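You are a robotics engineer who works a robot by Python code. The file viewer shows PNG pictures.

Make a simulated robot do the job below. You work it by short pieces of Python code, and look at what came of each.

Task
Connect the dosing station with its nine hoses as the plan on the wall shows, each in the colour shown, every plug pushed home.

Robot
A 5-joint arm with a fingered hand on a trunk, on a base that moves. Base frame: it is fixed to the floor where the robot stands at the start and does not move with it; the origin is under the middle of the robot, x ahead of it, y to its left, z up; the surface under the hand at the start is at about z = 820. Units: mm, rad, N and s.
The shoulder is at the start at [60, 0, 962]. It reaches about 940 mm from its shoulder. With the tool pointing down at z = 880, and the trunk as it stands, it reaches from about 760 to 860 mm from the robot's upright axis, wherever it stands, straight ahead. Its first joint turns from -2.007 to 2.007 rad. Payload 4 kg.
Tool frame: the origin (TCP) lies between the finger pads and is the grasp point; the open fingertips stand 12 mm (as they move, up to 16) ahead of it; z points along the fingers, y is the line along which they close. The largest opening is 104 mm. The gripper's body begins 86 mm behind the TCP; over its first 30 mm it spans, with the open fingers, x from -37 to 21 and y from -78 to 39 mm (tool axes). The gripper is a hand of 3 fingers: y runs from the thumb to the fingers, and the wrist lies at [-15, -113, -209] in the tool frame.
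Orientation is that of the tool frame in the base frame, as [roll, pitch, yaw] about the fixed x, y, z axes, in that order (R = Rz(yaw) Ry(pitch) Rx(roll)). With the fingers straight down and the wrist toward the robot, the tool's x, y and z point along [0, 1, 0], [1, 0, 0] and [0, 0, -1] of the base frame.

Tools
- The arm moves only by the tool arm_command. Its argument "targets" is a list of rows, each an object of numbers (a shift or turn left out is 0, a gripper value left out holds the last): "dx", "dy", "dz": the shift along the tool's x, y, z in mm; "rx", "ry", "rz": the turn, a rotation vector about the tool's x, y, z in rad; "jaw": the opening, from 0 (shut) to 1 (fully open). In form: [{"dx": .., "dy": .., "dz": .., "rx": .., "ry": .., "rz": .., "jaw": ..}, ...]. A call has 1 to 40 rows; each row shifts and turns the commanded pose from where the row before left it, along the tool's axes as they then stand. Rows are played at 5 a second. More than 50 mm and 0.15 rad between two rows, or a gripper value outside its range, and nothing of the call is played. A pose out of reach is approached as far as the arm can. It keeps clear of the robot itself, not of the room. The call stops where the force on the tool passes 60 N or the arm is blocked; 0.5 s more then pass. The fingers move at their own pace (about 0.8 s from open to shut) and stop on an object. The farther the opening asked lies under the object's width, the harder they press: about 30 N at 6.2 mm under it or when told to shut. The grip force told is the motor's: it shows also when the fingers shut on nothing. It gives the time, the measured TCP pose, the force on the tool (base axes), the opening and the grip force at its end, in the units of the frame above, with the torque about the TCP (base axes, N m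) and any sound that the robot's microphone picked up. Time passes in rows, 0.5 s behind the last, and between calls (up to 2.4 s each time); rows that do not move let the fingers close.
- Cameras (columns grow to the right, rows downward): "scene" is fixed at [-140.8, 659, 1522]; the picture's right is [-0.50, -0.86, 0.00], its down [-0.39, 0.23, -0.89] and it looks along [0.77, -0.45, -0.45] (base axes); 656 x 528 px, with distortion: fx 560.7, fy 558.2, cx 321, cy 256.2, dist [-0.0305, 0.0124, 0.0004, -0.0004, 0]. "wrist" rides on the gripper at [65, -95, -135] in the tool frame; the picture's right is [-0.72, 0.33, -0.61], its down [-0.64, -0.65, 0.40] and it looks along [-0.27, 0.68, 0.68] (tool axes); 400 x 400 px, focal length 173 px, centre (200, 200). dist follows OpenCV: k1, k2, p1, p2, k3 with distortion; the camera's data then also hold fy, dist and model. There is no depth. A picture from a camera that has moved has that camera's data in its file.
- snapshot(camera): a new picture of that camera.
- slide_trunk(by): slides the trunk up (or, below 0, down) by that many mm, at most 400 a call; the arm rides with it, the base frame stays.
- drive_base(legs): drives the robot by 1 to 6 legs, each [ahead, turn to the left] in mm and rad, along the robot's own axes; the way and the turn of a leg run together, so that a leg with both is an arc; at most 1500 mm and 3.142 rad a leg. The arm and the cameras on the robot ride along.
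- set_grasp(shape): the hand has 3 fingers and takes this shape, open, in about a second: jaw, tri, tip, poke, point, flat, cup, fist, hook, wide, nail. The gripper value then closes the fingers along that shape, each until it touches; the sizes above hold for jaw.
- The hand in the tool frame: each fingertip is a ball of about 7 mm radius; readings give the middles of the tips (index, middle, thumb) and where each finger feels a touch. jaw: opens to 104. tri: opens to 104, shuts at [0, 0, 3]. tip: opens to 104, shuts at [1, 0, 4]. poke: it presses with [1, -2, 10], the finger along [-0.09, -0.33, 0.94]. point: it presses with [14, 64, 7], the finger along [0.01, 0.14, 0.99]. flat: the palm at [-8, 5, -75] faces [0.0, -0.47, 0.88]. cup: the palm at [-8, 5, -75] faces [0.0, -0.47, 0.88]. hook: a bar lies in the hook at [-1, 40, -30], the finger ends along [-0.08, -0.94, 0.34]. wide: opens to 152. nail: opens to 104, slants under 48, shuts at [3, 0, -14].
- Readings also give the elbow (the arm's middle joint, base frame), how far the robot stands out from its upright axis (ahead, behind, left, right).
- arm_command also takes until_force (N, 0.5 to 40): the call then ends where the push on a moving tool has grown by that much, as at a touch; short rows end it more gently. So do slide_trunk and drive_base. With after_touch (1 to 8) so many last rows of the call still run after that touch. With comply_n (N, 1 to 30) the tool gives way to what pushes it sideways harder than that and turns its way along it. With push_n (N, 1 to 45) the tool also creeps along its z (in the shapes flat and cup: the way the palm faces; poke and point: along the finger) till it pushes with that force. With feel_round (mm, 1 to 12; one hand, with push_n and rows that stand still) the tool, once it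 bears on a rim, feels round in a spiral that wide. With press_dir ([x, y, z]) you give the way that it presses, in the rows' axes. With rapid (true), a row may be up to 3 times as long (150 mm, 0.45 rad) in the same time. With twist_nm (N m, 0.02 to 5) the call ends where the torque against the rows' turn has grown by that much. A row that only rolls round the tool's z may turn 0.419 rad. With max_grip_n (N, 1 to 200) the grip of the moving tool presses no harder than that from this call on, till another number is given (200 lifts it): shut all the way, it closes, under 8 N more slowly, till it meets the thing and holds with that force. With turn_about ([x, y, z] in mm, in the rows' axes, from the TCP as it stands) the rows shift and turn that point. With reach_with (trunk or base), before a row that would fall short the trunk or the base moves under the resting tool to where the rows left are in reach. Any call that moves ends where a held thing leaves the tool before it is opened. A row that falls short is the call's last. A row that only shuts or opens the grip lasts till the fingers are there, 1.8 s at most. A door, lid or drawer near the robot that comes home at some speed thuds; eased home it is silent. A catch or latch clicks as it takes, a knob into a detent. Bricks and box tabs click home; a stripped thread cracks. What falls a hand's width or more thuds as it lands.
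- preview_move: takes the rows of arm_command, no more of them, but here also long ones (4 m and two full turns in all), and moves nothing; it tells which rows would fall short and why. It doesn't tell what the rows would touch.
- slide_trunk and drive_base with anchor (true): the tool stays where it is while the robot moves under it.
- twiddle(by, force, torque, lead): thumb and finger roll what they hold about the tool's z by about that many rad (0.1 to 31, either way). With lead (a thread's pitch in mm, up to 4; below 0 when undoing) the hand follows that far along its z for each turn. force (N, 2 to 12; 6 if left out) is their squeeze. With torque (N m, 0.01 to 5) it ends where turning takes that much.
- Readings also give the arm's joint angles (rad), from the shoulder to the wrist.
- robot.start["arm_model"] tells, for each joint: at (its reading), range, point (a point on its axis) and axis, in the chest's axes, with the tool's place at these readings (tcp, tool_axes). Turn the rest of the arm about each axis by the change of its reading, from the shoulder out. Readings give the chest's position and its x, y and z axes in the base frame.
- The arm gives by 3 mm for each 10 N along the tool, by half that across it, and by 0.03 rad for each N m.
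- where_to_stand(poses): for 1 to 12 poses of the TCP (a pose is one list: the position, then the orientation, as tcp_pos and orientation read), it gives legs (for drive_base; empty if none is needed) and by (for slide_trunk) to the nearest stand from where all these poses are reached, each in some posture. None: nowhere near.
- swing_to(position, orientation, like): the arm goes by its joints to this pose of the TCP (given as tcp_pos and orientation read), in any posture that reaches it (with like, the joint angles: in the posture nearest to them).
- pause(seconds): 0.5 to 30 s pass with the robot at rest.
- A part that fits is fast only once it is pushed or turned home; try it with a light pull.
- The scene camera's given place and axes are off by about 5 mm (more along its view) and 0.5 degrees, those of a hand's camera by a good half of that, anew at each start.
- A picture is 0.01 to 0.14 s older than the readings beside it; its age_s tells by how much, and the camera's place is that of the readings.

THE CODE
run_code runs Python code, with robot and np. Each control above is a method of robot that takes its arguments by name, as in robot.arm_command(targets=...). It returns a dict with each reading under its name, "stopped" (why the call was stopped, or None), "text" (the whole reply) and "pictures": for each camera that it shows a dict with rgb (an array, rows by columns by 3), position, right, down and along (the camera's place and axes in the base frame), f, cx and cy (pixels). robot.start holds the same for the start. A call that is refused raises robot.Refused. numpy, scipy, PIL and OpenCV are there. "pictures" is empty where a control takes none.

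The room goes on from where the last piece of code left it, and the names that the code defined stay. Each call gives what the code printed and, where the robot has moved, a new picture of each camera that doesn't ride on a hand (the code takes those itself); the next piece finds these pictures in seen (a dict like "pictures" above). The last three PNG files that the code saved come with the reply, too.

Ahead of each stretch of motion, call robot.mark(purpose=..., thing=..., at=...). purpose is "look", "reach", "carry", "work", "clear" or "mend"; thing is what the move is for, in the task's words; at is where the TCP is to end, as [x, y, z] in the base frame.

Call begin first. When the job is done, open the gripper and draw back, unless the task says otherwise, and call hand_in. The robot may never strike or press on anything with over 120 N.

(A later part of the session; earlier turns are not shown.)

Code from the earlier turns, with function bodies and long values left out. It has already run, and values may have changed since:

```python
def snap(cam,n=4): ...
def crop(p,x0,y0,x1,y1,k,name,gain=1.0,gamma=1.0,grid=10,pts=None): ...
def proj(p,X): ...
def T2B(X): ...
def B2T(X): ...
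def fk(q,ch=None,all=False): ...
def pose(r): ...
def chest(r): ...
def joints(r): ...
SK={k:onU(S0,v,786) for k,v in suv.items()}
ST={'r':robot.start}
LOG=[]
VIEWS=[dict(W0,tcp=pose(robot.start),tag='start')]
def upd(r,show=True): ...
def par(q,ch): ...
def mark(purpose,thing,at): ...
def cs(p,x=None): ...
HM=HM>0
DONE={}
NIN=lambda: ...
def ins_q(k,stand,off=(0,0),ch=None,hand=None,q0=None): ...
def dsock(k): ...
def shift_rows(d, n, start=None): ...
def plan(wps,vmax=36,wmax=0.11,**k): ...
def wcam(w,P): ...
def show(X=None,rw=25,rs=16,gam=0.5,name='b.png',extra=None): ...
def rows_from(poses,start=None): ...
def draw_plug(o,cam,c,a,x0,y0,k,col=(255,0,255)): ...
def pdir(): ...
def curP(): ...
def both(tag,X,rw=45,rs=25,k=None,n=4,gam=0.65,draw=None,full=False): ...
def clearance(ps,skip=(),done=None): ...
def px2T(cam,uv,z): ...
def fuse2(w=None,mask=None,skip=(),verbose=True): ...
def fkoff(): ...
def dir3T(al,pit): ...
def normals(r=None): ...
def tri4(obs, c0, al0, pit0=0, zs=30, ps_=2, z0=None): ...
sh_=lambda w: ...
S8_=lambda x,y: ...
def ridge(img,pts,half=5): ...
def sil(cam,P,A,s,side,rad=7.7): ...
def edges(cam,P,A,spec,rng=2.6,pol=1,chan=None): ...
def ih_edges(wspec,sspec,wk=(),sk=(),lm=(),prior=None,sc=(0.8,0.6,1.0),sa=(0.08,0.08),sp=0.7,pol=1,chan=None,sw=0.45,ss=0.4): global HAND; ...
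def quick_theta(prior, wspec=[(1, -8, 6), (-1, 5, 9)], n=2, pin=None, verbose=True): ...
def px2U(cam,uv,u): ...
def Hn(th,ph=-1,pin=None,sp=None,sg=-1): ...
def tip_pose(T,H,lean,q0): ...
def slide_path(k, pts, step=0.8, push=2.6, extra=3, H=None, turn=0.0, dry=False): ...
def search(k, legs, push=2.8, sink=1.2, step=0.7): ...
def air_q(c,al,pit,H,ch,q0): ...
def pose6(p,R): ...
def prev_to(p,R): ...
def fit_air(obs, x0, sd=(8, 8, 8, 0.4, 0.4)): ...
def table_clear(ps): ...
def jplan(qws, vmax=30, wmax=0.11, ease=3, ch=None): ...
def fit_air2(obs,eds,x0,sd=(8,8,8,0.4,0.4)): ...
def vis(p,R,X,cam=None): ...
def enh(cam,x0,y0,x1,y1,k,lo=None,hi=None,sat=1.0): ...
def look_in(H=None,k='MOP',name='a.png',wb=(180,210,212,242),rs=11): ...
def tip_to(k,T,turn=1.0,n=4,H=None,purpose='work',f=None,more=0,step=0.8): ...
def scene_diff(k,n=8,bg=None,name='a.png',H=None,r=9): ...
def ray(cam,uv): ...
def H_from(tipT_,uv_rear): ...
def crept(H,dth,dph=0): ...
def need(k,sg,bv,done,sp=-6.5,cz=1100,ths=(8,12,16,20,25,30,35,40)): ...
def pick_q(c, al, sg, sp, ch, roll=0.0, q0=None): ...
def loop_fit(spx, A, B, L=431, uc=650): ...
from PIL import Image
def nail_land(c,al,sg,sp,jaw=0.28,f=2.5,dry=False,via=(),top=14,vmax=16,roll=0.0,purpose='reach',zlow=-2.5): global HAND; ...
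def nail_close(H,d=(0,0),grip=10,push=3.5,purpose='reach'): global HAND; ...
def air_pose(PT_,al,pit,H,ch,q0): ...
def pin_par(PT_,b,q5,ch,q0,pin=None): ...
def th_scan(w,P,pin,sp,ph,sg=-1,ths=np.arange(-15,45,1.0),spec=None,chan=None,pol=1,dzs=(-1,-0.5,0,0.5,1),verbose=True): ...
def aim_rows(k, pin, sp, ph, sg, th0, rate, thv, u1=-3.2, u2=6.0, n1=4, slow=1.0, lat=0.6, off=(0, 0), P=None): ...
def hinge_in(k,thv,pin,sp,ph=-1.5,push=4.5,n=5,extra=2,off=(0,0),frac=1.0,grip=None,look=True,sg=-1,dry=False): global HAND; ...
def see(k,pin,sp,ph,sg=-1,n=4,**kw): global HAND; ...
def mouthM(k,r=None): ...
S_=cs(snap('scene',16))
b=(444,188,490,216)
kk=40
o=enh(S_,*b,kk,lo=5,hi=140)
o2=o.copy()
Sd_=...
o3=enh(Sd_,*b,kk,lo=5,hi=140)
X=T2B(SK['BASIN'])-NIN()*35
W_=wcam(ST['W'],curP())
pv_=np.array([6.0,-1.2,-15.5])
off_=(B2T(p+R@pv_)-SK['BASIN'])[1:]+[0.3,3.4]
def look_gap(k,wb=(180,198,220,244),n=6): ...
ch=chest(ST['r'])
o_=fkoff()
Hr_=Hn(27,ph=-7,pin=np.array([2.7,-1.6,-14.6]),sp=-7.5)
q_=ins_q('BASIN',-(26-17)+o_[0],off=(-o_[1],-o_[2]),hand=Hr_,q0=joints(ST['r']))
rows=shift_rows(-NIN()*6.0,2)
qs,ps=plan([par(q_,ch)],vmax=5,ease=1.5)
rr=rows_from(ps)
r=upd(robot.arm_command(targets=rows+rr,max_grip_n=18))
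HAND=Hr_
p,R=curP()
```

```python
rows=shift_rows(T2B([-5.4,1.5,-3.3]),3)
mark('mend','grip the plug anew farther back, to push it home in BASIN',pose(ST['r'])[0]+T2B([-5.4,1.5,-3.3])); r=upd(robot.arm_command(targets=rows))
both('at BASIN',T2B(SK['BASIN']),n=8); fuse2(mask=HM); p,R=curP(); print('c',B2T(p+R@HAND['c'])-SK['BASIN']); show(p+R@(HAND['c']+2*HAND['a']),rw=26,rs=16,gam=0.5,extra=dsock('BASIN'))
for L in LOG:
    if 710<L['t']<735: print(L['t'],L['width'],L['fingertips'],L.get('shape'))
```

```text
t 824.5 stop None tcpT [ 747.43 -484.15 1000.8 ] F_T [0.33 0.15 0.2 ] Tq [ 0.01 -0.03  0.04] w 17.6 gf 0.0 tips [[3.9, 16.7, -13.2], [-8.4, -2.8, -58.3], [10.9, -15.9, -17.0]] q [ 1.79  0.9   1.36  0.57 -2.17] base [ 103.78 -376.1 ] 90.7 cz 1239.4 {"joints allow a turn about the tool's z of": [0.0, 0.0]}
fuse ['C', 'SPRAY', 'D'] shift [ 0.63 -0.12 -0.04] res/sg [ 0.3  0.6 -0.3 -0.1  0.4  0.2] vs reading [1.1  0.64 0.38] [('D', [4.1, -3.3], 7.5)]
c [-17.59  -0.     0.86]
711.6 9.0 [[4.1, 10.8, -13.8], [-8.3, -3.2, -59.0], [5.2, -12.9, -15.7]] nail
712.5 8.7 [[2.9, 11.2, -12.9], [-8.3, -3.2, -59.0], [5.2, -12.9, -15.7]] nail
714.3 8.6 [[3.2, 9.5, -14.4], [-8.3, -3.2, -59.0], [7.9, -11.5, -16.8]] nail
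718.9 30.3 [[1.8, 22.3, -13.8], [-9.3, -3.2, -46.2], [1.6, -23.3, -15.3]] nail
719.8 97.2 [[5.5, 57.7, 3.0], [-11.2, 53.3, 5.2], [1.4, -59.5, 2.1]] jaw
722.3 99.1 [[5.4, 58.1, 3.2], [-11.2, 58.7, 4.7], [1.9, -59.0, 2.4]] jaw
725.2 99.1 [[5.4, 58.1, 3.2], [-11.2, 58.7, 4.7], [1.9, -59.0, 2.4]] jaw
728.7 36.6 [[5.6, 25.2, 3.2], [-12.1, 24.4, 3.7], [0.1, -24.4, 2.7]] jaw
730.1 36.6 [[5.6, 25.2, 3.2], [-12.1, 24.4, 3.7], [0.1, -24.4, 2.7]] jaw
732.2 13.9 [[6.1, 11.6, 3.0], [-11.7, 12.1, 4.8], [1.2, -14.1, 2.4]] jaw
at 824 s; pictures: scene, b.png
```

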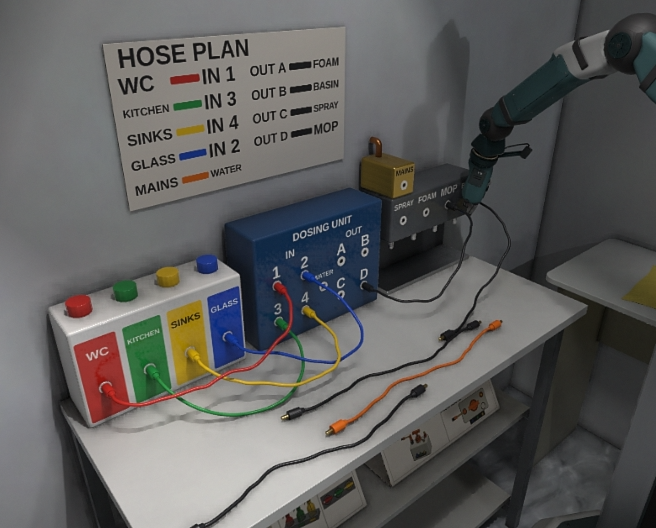

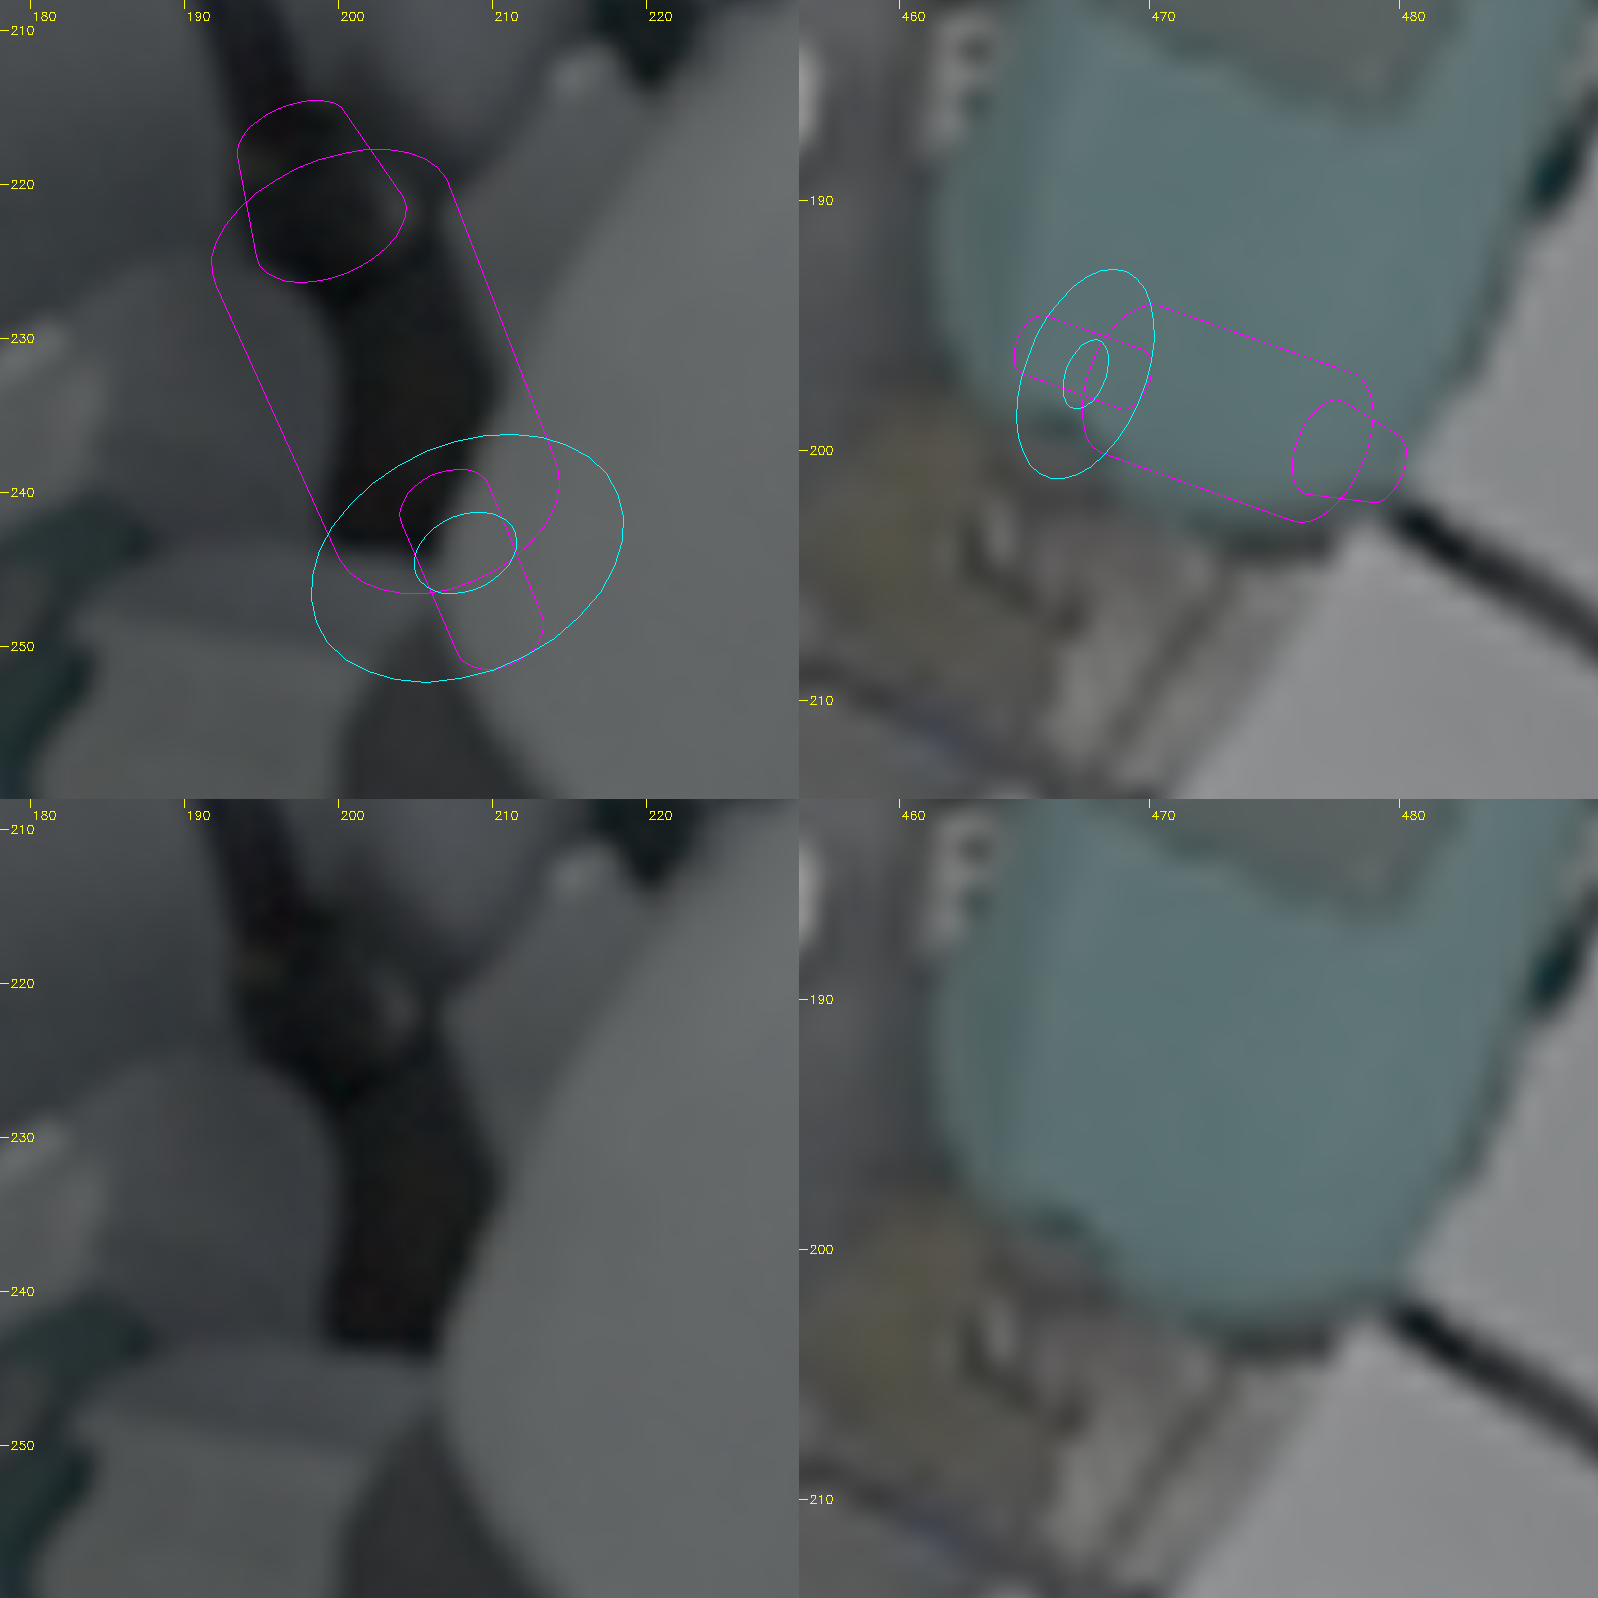

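```python
d_=T2B([1.3,-0.3,-1.2]); rows=shift_rows(d_,2); rows[0]['jaw']=0.3
mark('mend','grip the plug anew farther back, to push it home in BASIN',pose(ST['r'])[0]+d_); r=upd(robot.arm_command(targets=rows))
both('at BASIN',T2B(SK['BASIN']),n=8); fuse2(mask=HM); p,R=curP(); print('c',B2T(p+R@HAND['c'])-SK['BASIN']); show(p+R@(HAND['c']+2*HAND['a']),rw=26,rs=16,gam=0.5,extra=dsock('BASIN'))
```

```text
t 825.3 stop None tcpT [ 749.02 -483.68 1000.4 ] F_T [ 0.17  1.09 -0.2 ] Tq [ 0.02  0.02 -0.01] w 31.0 gf 0.1 tips [[1.8, 22.6, -12.4], [-8.7, -4.0, -47.8], [2.0, -24.4, -15.3]] q [ 1.79  0.91  1.35  0.57 -2.17] base [ 103.78 -376.1 ] 90.7 cz 1239.4 {"joints allow a turn about the tool's z of": [0.0, 0.0]}
fuse ['C', 'SPRAY'] shift [ 0.68 -0.07  0.24] res/sg [ 0.5  0.5 -0.1  0.1] vs reading [ 0.34 -0.35 -0.68] [('D', [4.7, -4.2], 7.0)]
c [-16.75  -0.54  -0.59]
at 825 s; pictures: scene, b.png
```

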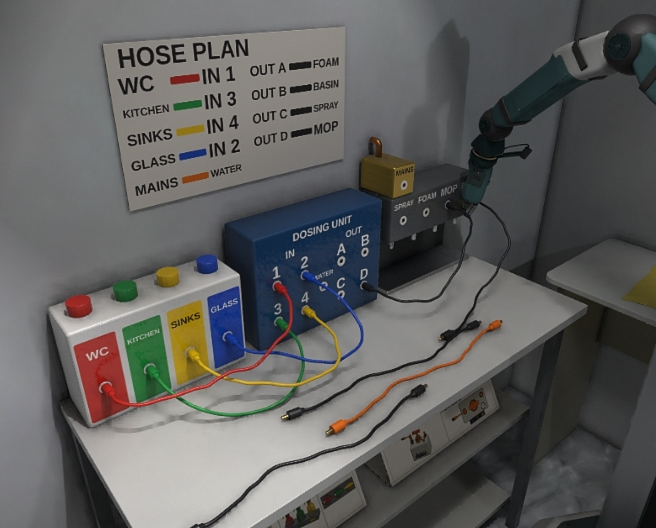

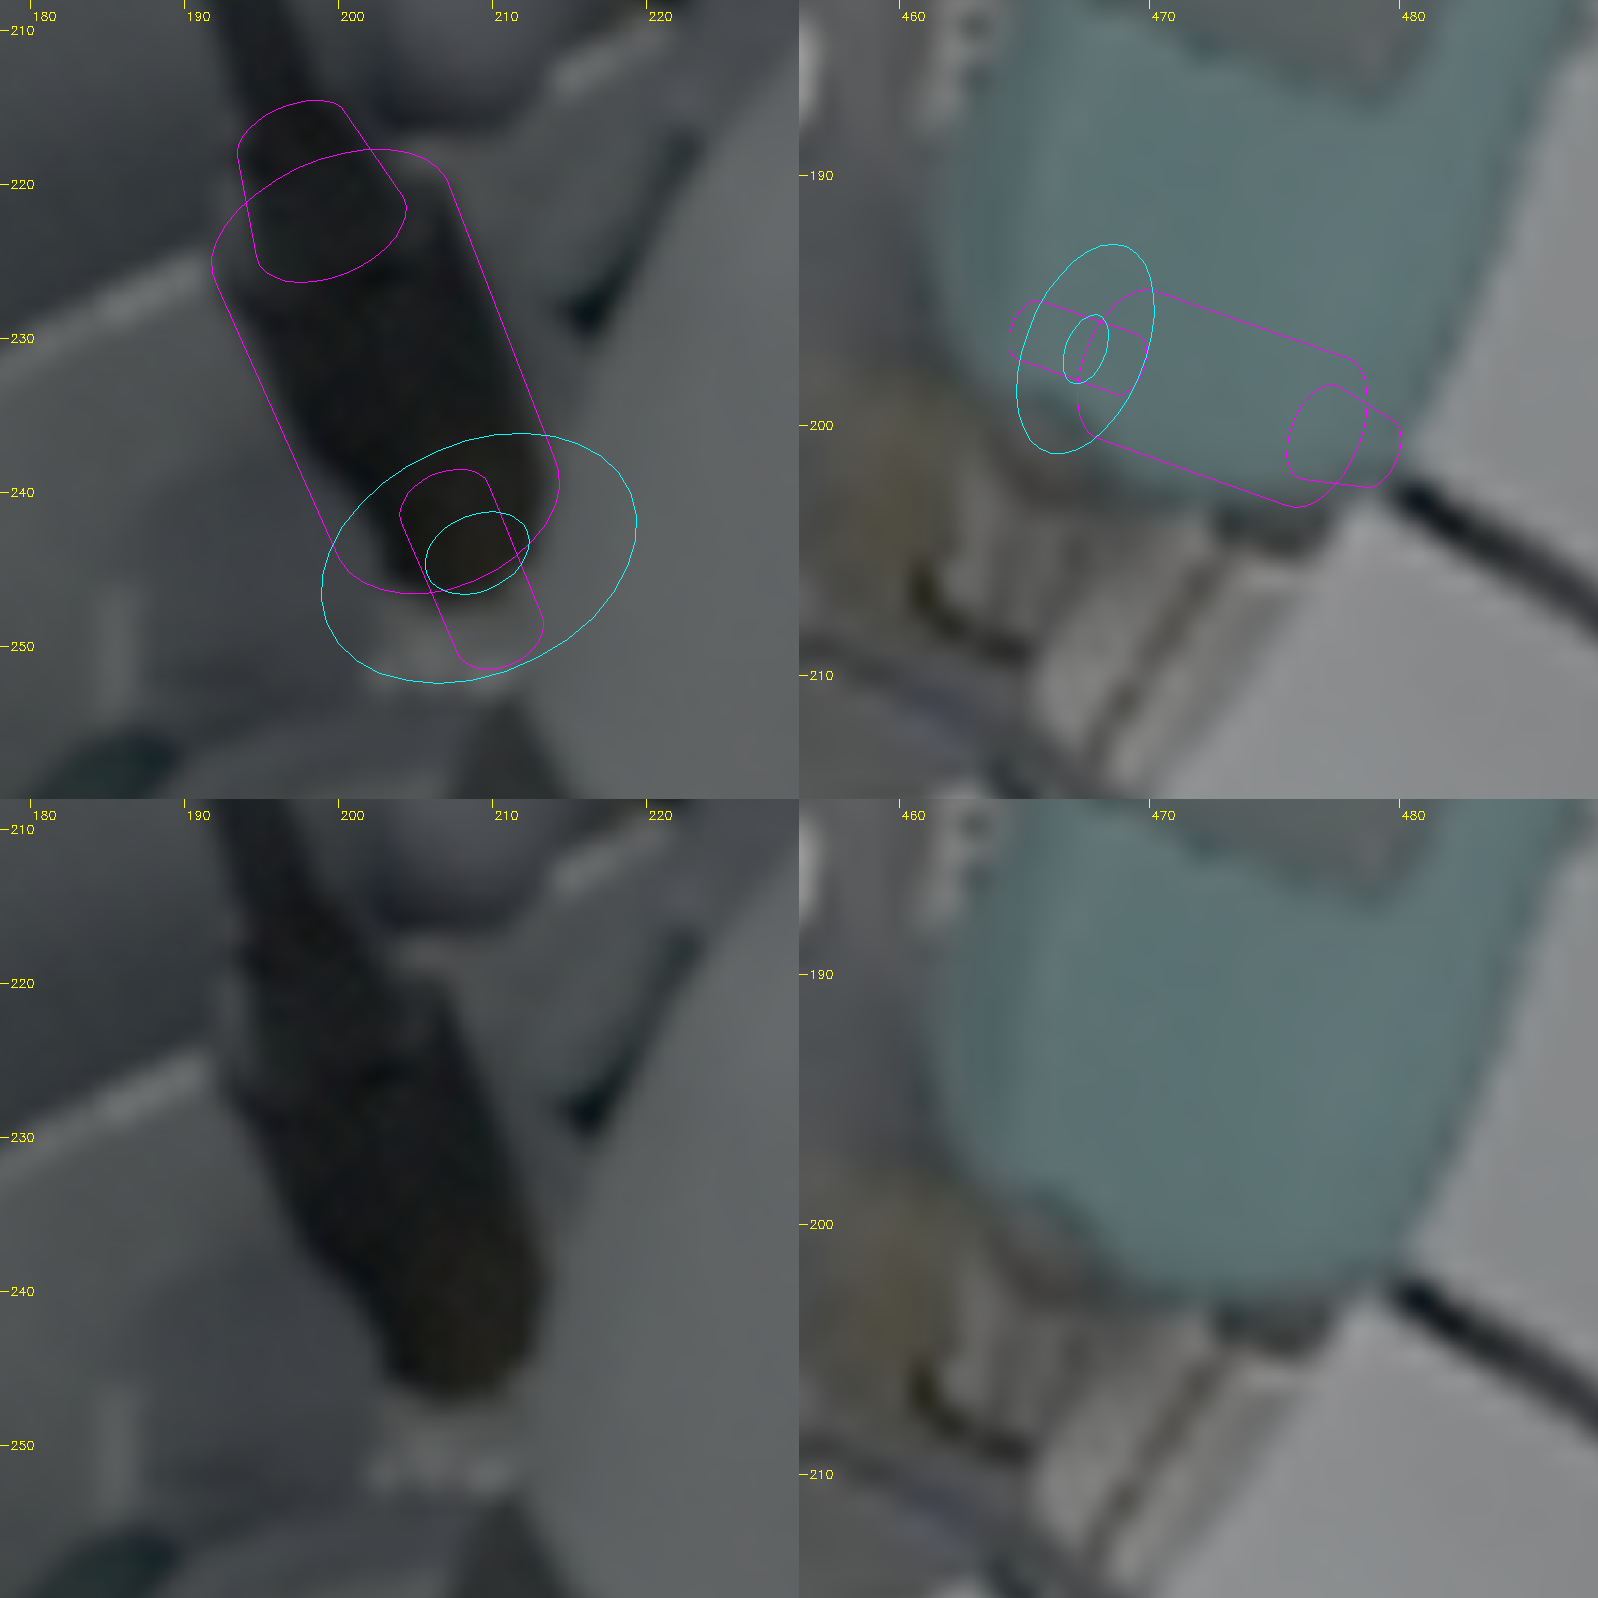

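```python
rows=shift_rows(T2B([0.6,0.3,0.2]),1); rows[0]['jaw']=0.14; rows+=[dict(jaw=0.0)]+shift_rows(T2B([0,0.2,1.0]),3)+[{}]*4
mark('work','push the plug home in BASIN',pose(ST['r'])[0]+NIN()*10); r=upd(robot.arm_command(targets=rows,push_n=28,press_dir=pdir(),max_grip_n=26)); normals(); print('HEARD',r.get('heard')); look_gap('BASIN')
```

```text
t 829.1 stop None tcpT [ 763.91 -483.56 1000.3 ] F_T [-26.08  -2.44   0.3 ] Tq [-0.03 -0.21  0.26] w 11.5 gf 25.6 tips [[5.0, 11.5, -15.1], [-8.9, -3.1, -59.4], [8.1, -14.4, -15.5]] q [ 1.78  0.96  1.25  0.63 -2.17] base [ 103.78 -376.1 ] 90.7 cz 1239.7 {'mean force': [-25.89, -6.73, -0.36], 'touch': [[4.4, 7.0, -13.5], [-18.0, 22.6, -27.0], [6.9, -8.4, -15.8]], "joints allow a turn about the tool's z of": [0.0, 0.0], 'heard': 'snap'}
normals [[-0.6, -4.5, 1.6], [-9.1, 25.7, 32.4], [-1.2, 6.0, -0.3]]
HEARD snap
fuse ['C', 'SPRAY', 'FOAM', 'D'] shift [ 0.18  0.37 -0.14] res/sg [ 0.1  0.6 -0.4  0.3  0.4 -0.9  0.5  0.5] vs reading [ 0.16  0.32 -0.3 ] [('D', [3.8, -3.1], 7.1)]
M [-60.  66.  98.] {'disp': (-1.7, 9), 'plug MOP': (4.5, 7)}
at 829 s; pictures: scene, b.png
```

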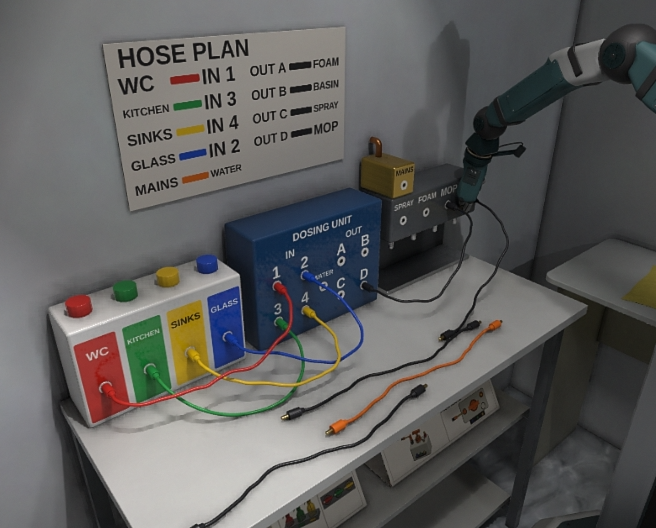

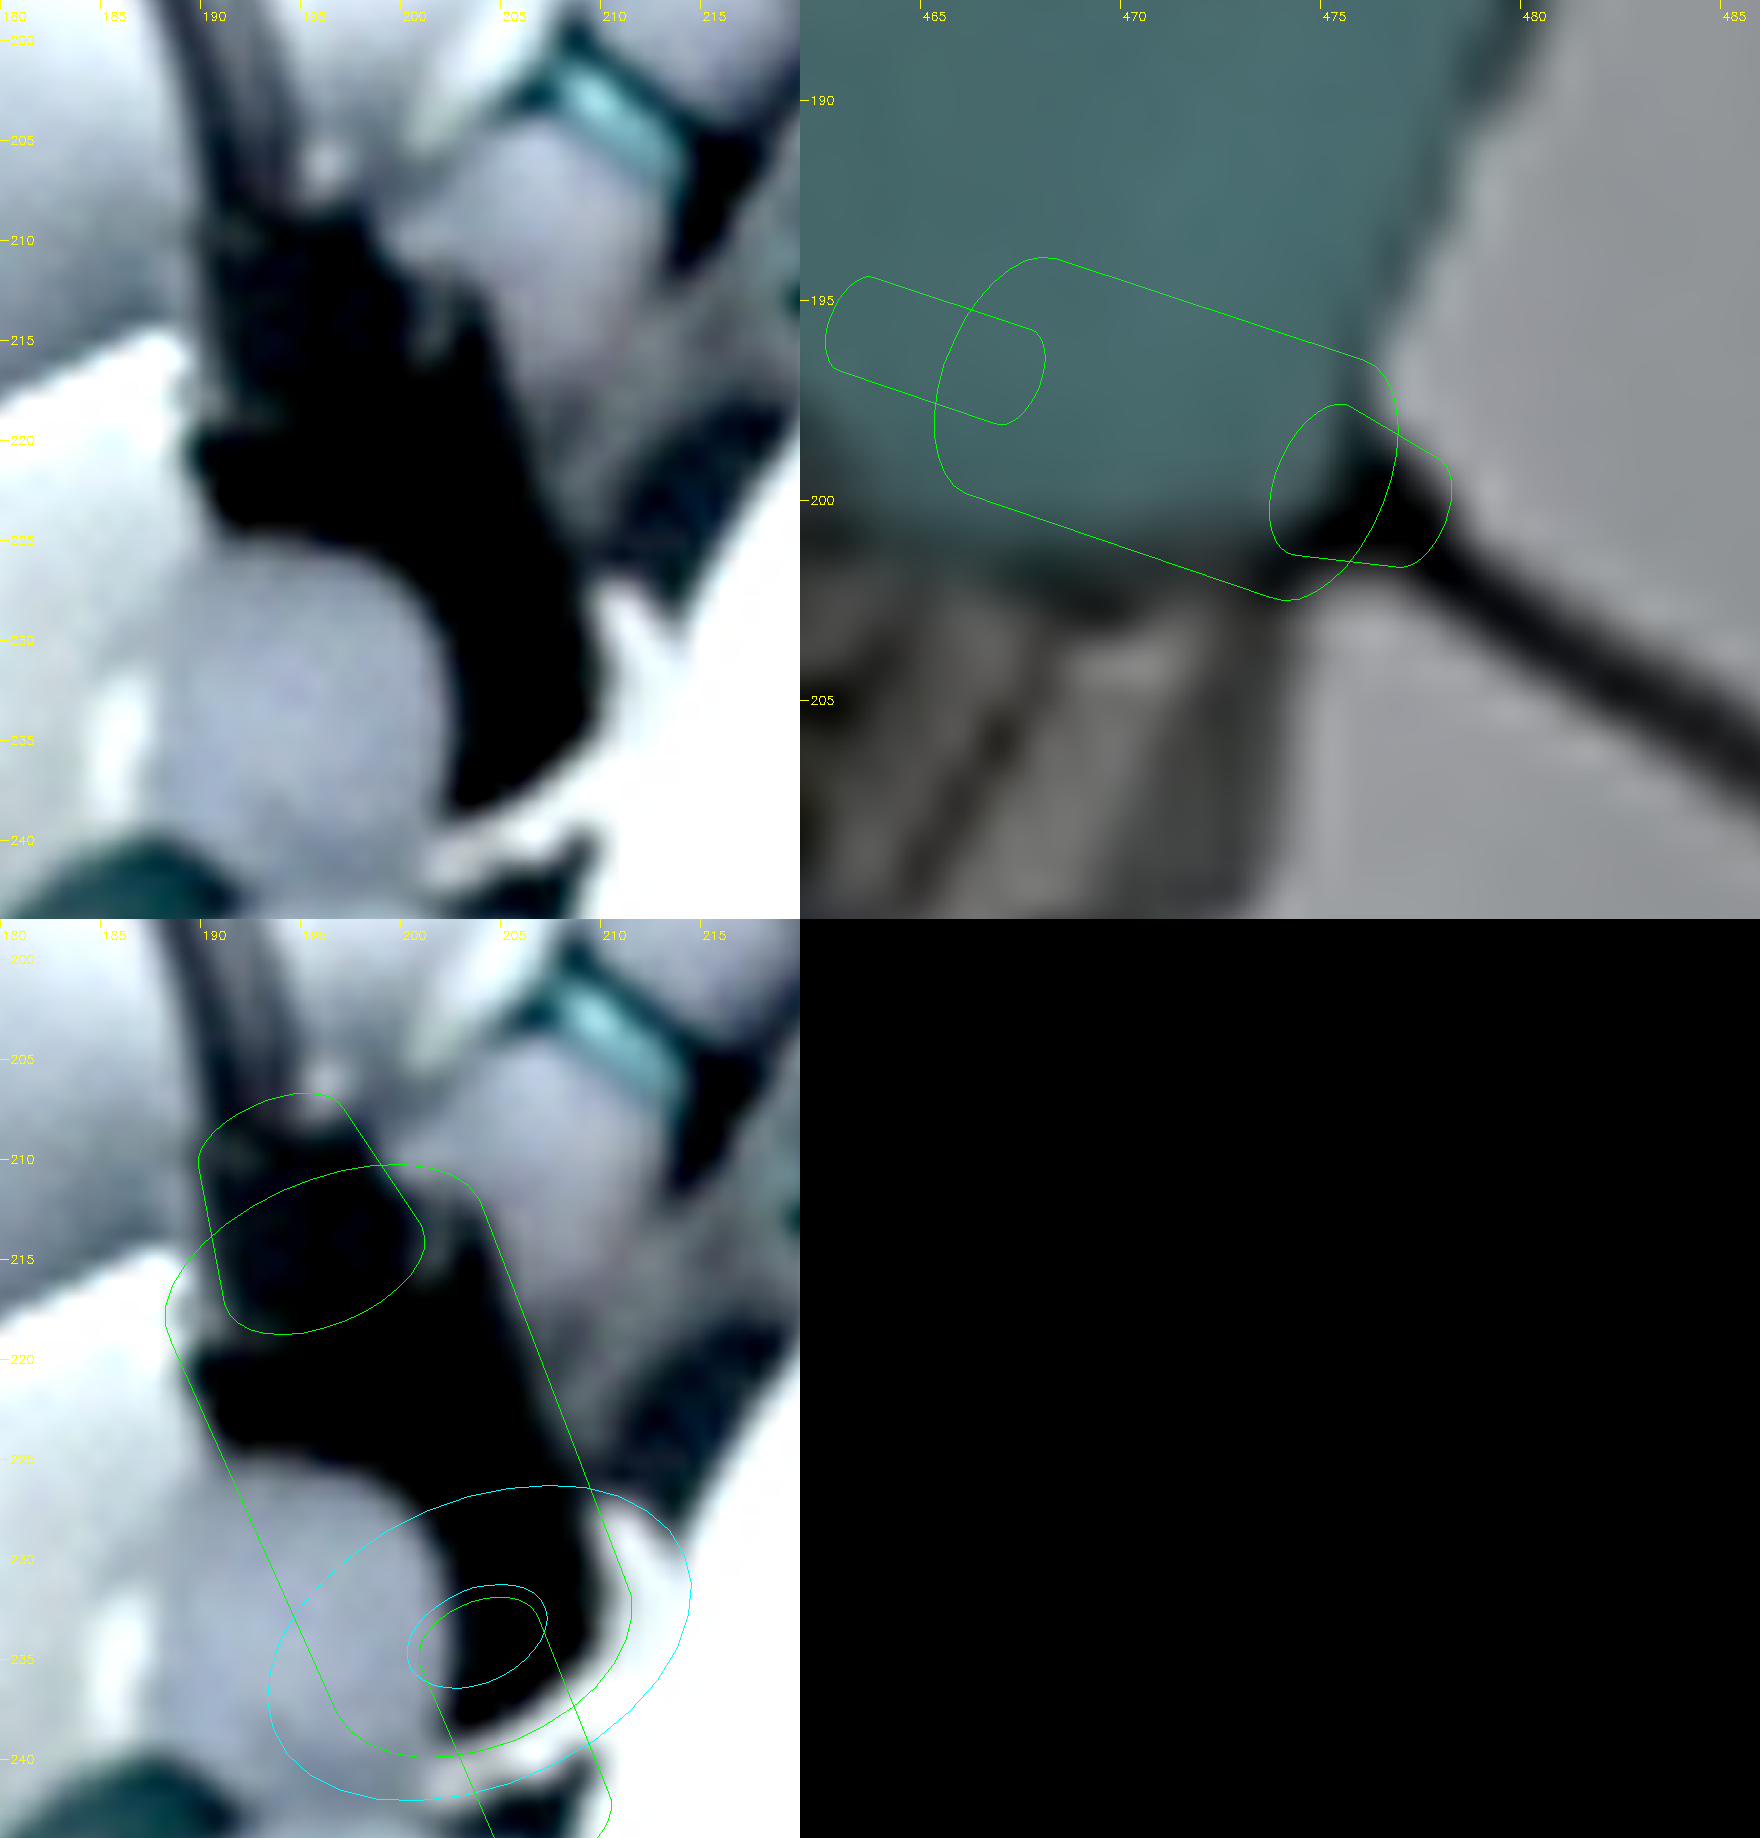

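```python
DONE['BASIN']='black'
S_=cs(snap('scene',16)); crop(S_,420,305,510,355,20,'a.png',gamma=0.8,grid=10)
W_=wcam(ST['W'],curP()); o=crop(ST['W'],150,0,330,110,10,'b.png',gamma=0.7,grid=10)
```

```text
at 829 s; pictures: a.png, b.png
```

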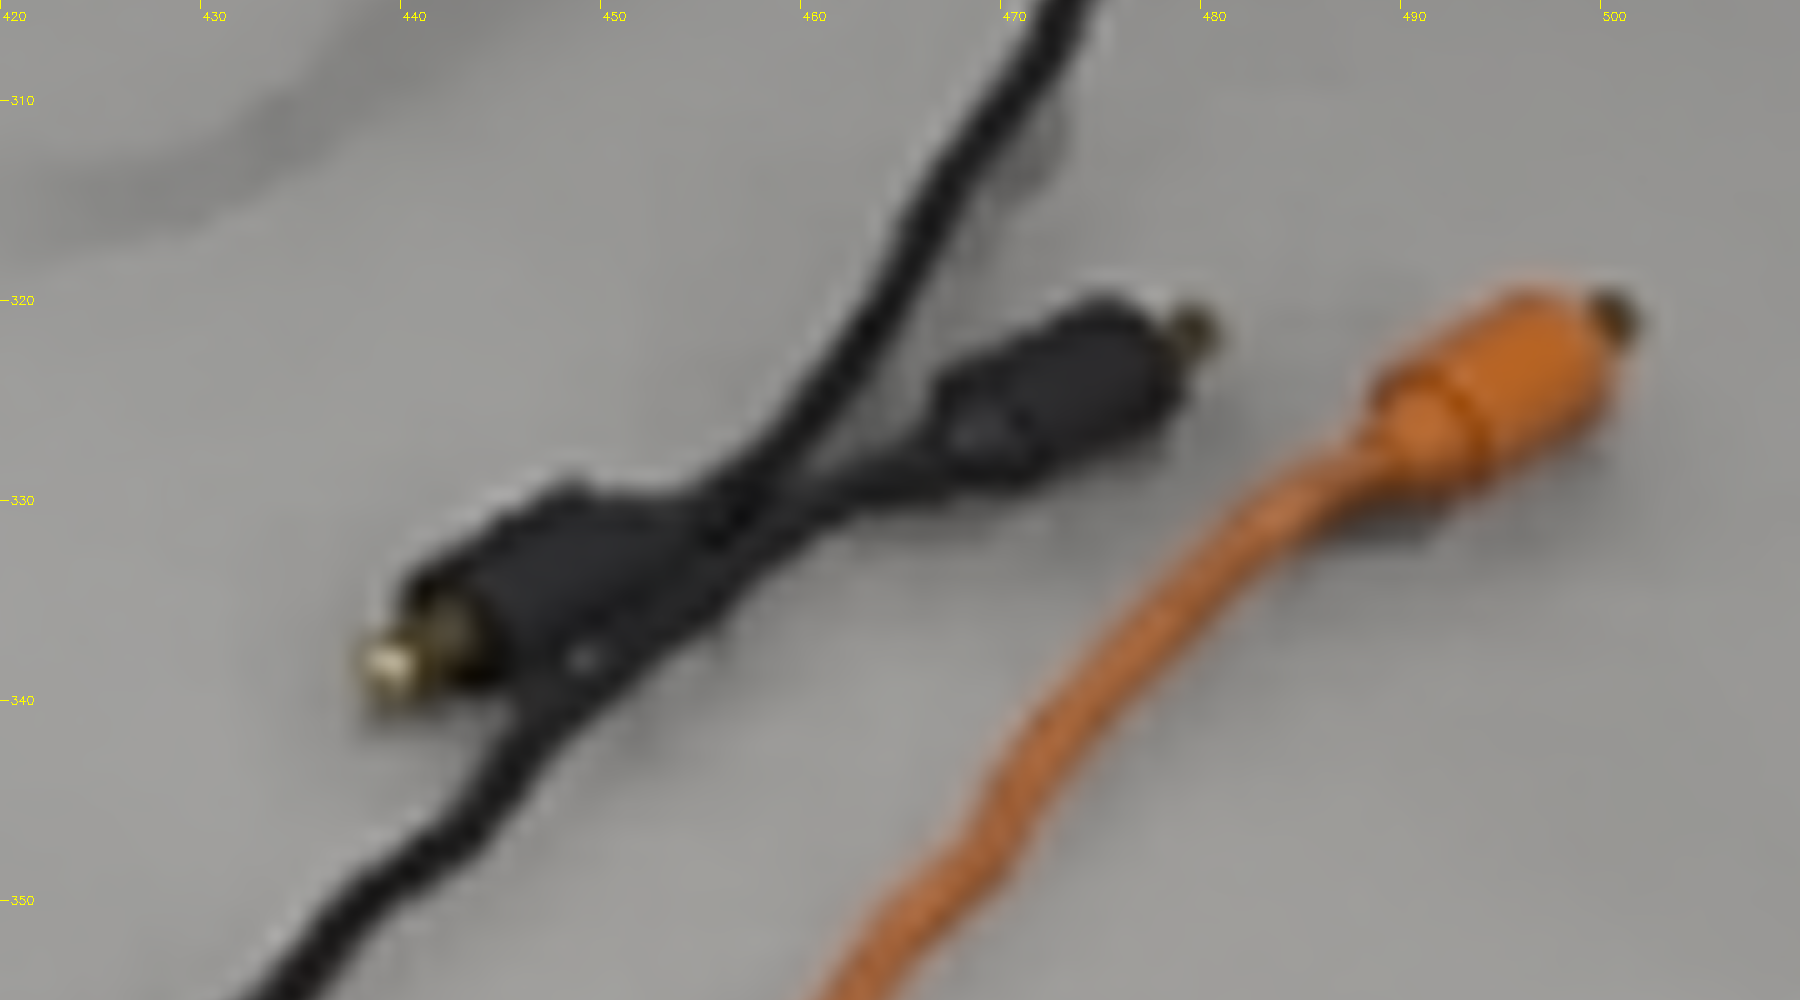

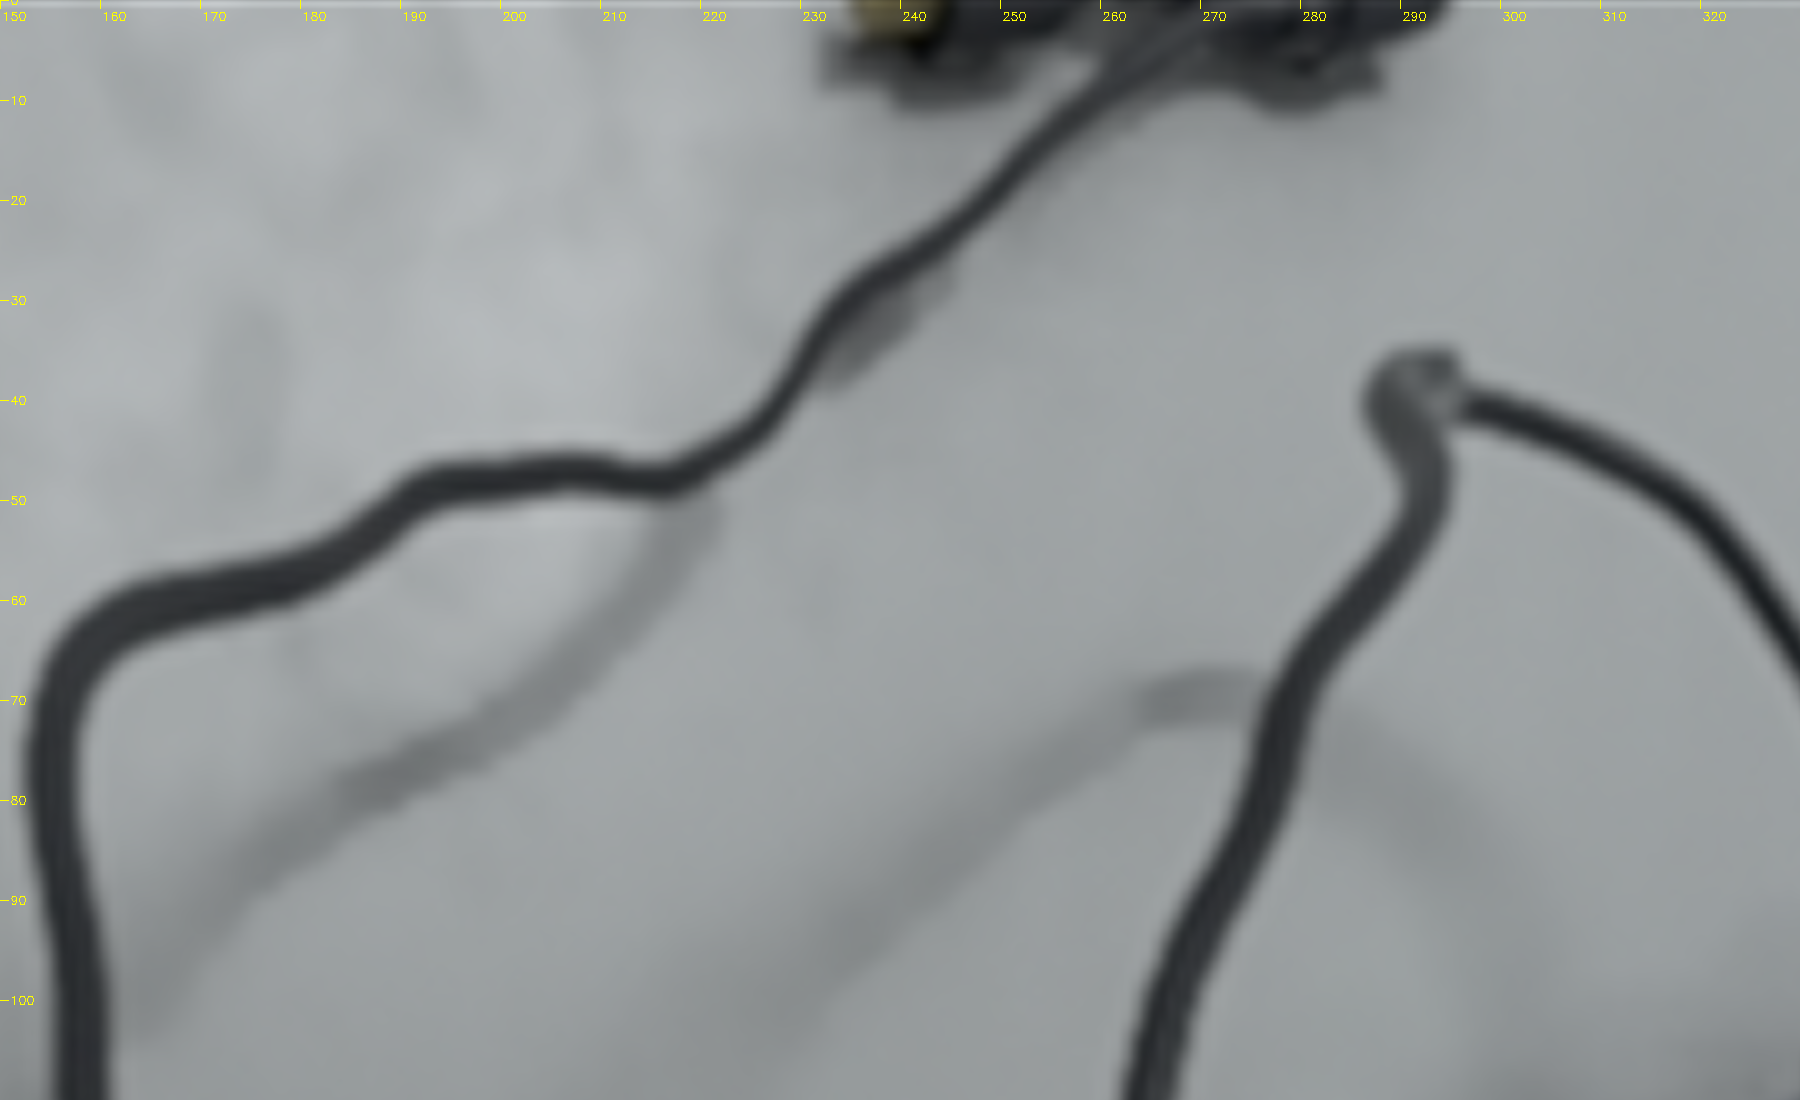

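```python
for w in VIEWS[::-1]:
    if w['tag']=='pre BASIN': wp_=w; break
Wp_=wcam(wp_,wp_['P']); crop(wp_,205,0,305,50,18,'b.png',gamma=0.7,grid=10)
cL_,alL_,_=tri4([(S_,[(23,np.array([439.4,338.2]),0.3),(11.5,np.array([442.6,336.5]),0.4),(-18.5,np.array([453,331.9]),0.7)])],[565,-165,828.4],90,zs=0.3,ps_=0.03)
h2_=px2T(S_,[(434,354.5),(438,350),(443,346.3),(446,342),(449.5,338.8),(453,336.3),(457,333.5),(461,330.6),(465,328.8)],822.5); print(h2_.round(1))
h1_=px2T(S_,[(456,330.3),(459,327.5),(462,323.5),(465,319),(467.5,314),(471,310)],823); print(h1_.round(1))
c2R_,al2R_,_=tri4([(S_,[(23,np.array([480.2,321.3]),0.4),(-18.5,np.array([467.5,327.3]),0.5),(0,np.array([473.7,324.3]),0.4)])],[548,-246,828.4],-95,zs=0.3,ps_=0.03)
cOR_,alOR_,_=tri4([(S_,[(23,np.array([501,320.8]),0.4),(-18.5,np.array([490,327.3]),0.5),(0,np.array([495.3,324.2]),0.4)])],[517,-283,828.4],-95,zs=0.3,ps_=0.03)
ho_=px2T(S_,[(463,354),(469,347.5),(472,342),(477,337),(483,331),(487,328.3)],822.5); print(ho_.round(1))
o=crop(S_,420,305,510,355,20,None,gamma=0.6,grid=10)
for c,al in ((cL_,alL_),(c2R_,al2R_),(cOR_,alOR_)): draw_plug(o,S_,T2B(c),dir3T(al,0),420,305,20)
Image.fromarray(o).save('a.png')
```

```text
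plug [ 558.35 -169.33  828.4 ] [86.   0.2] +- [1.  1.  0.3] [2.6 1.5] [-0.6  0.1  1.  -0.1 -0.4 -0.1 -0.   0.1]
[[ 534.3 -100.2  822.5]
 [ 539.2 -118.6  822.5]
 [ 541.  -136.7  822.5]
 [ 546.9 -153.8  822.5]
 [ 549.7 -168.8  822.5]
 [ 550.9 -181.9  822.5]
 [ 552.1 -197.1  822.5]
 [ 553.5 -212.7  822.5]
 [ 552.3 -225.1  822.5]]
[[ 560.9 -204.6  823. ]
 [ 563.6 -218.5  823. ]
 [ 569.4 -236.4  823. ]
 [ 576.6 -256.5  823. ]
 [ 586.1 -277.9  823. ]
 [ 591.6 -298.2  823. ]]
plug [ 545.93 -245.6   828.4 ] [-94.2  -0.2] +- [0.8 1.  0.3] [2.2 1.4] [ 0.4 -0.3  0.4 -0.2 -0.7  0.5 -0.  -0.1]
plug [ 515.51 -283.03  828.4 ] [-89.6  -0.4] +- [0.7 1.  0.3] [2.1 1.4] [ 0.3 -0.3  0.3 -0.  -0.5  0.3 -0.  -0.2]
[[ 497.1 -147.3  822.5]
 [ 503.3 -175.2  822.5]
 [ 511.5 -196.2  822.5]
 [ 516.  -219.6  822.5]
 [ 521.6 -248.5  822.5]
 [ 522.3 -264.   822.5]]
at 829 s; pictures: b.png, a.png
```

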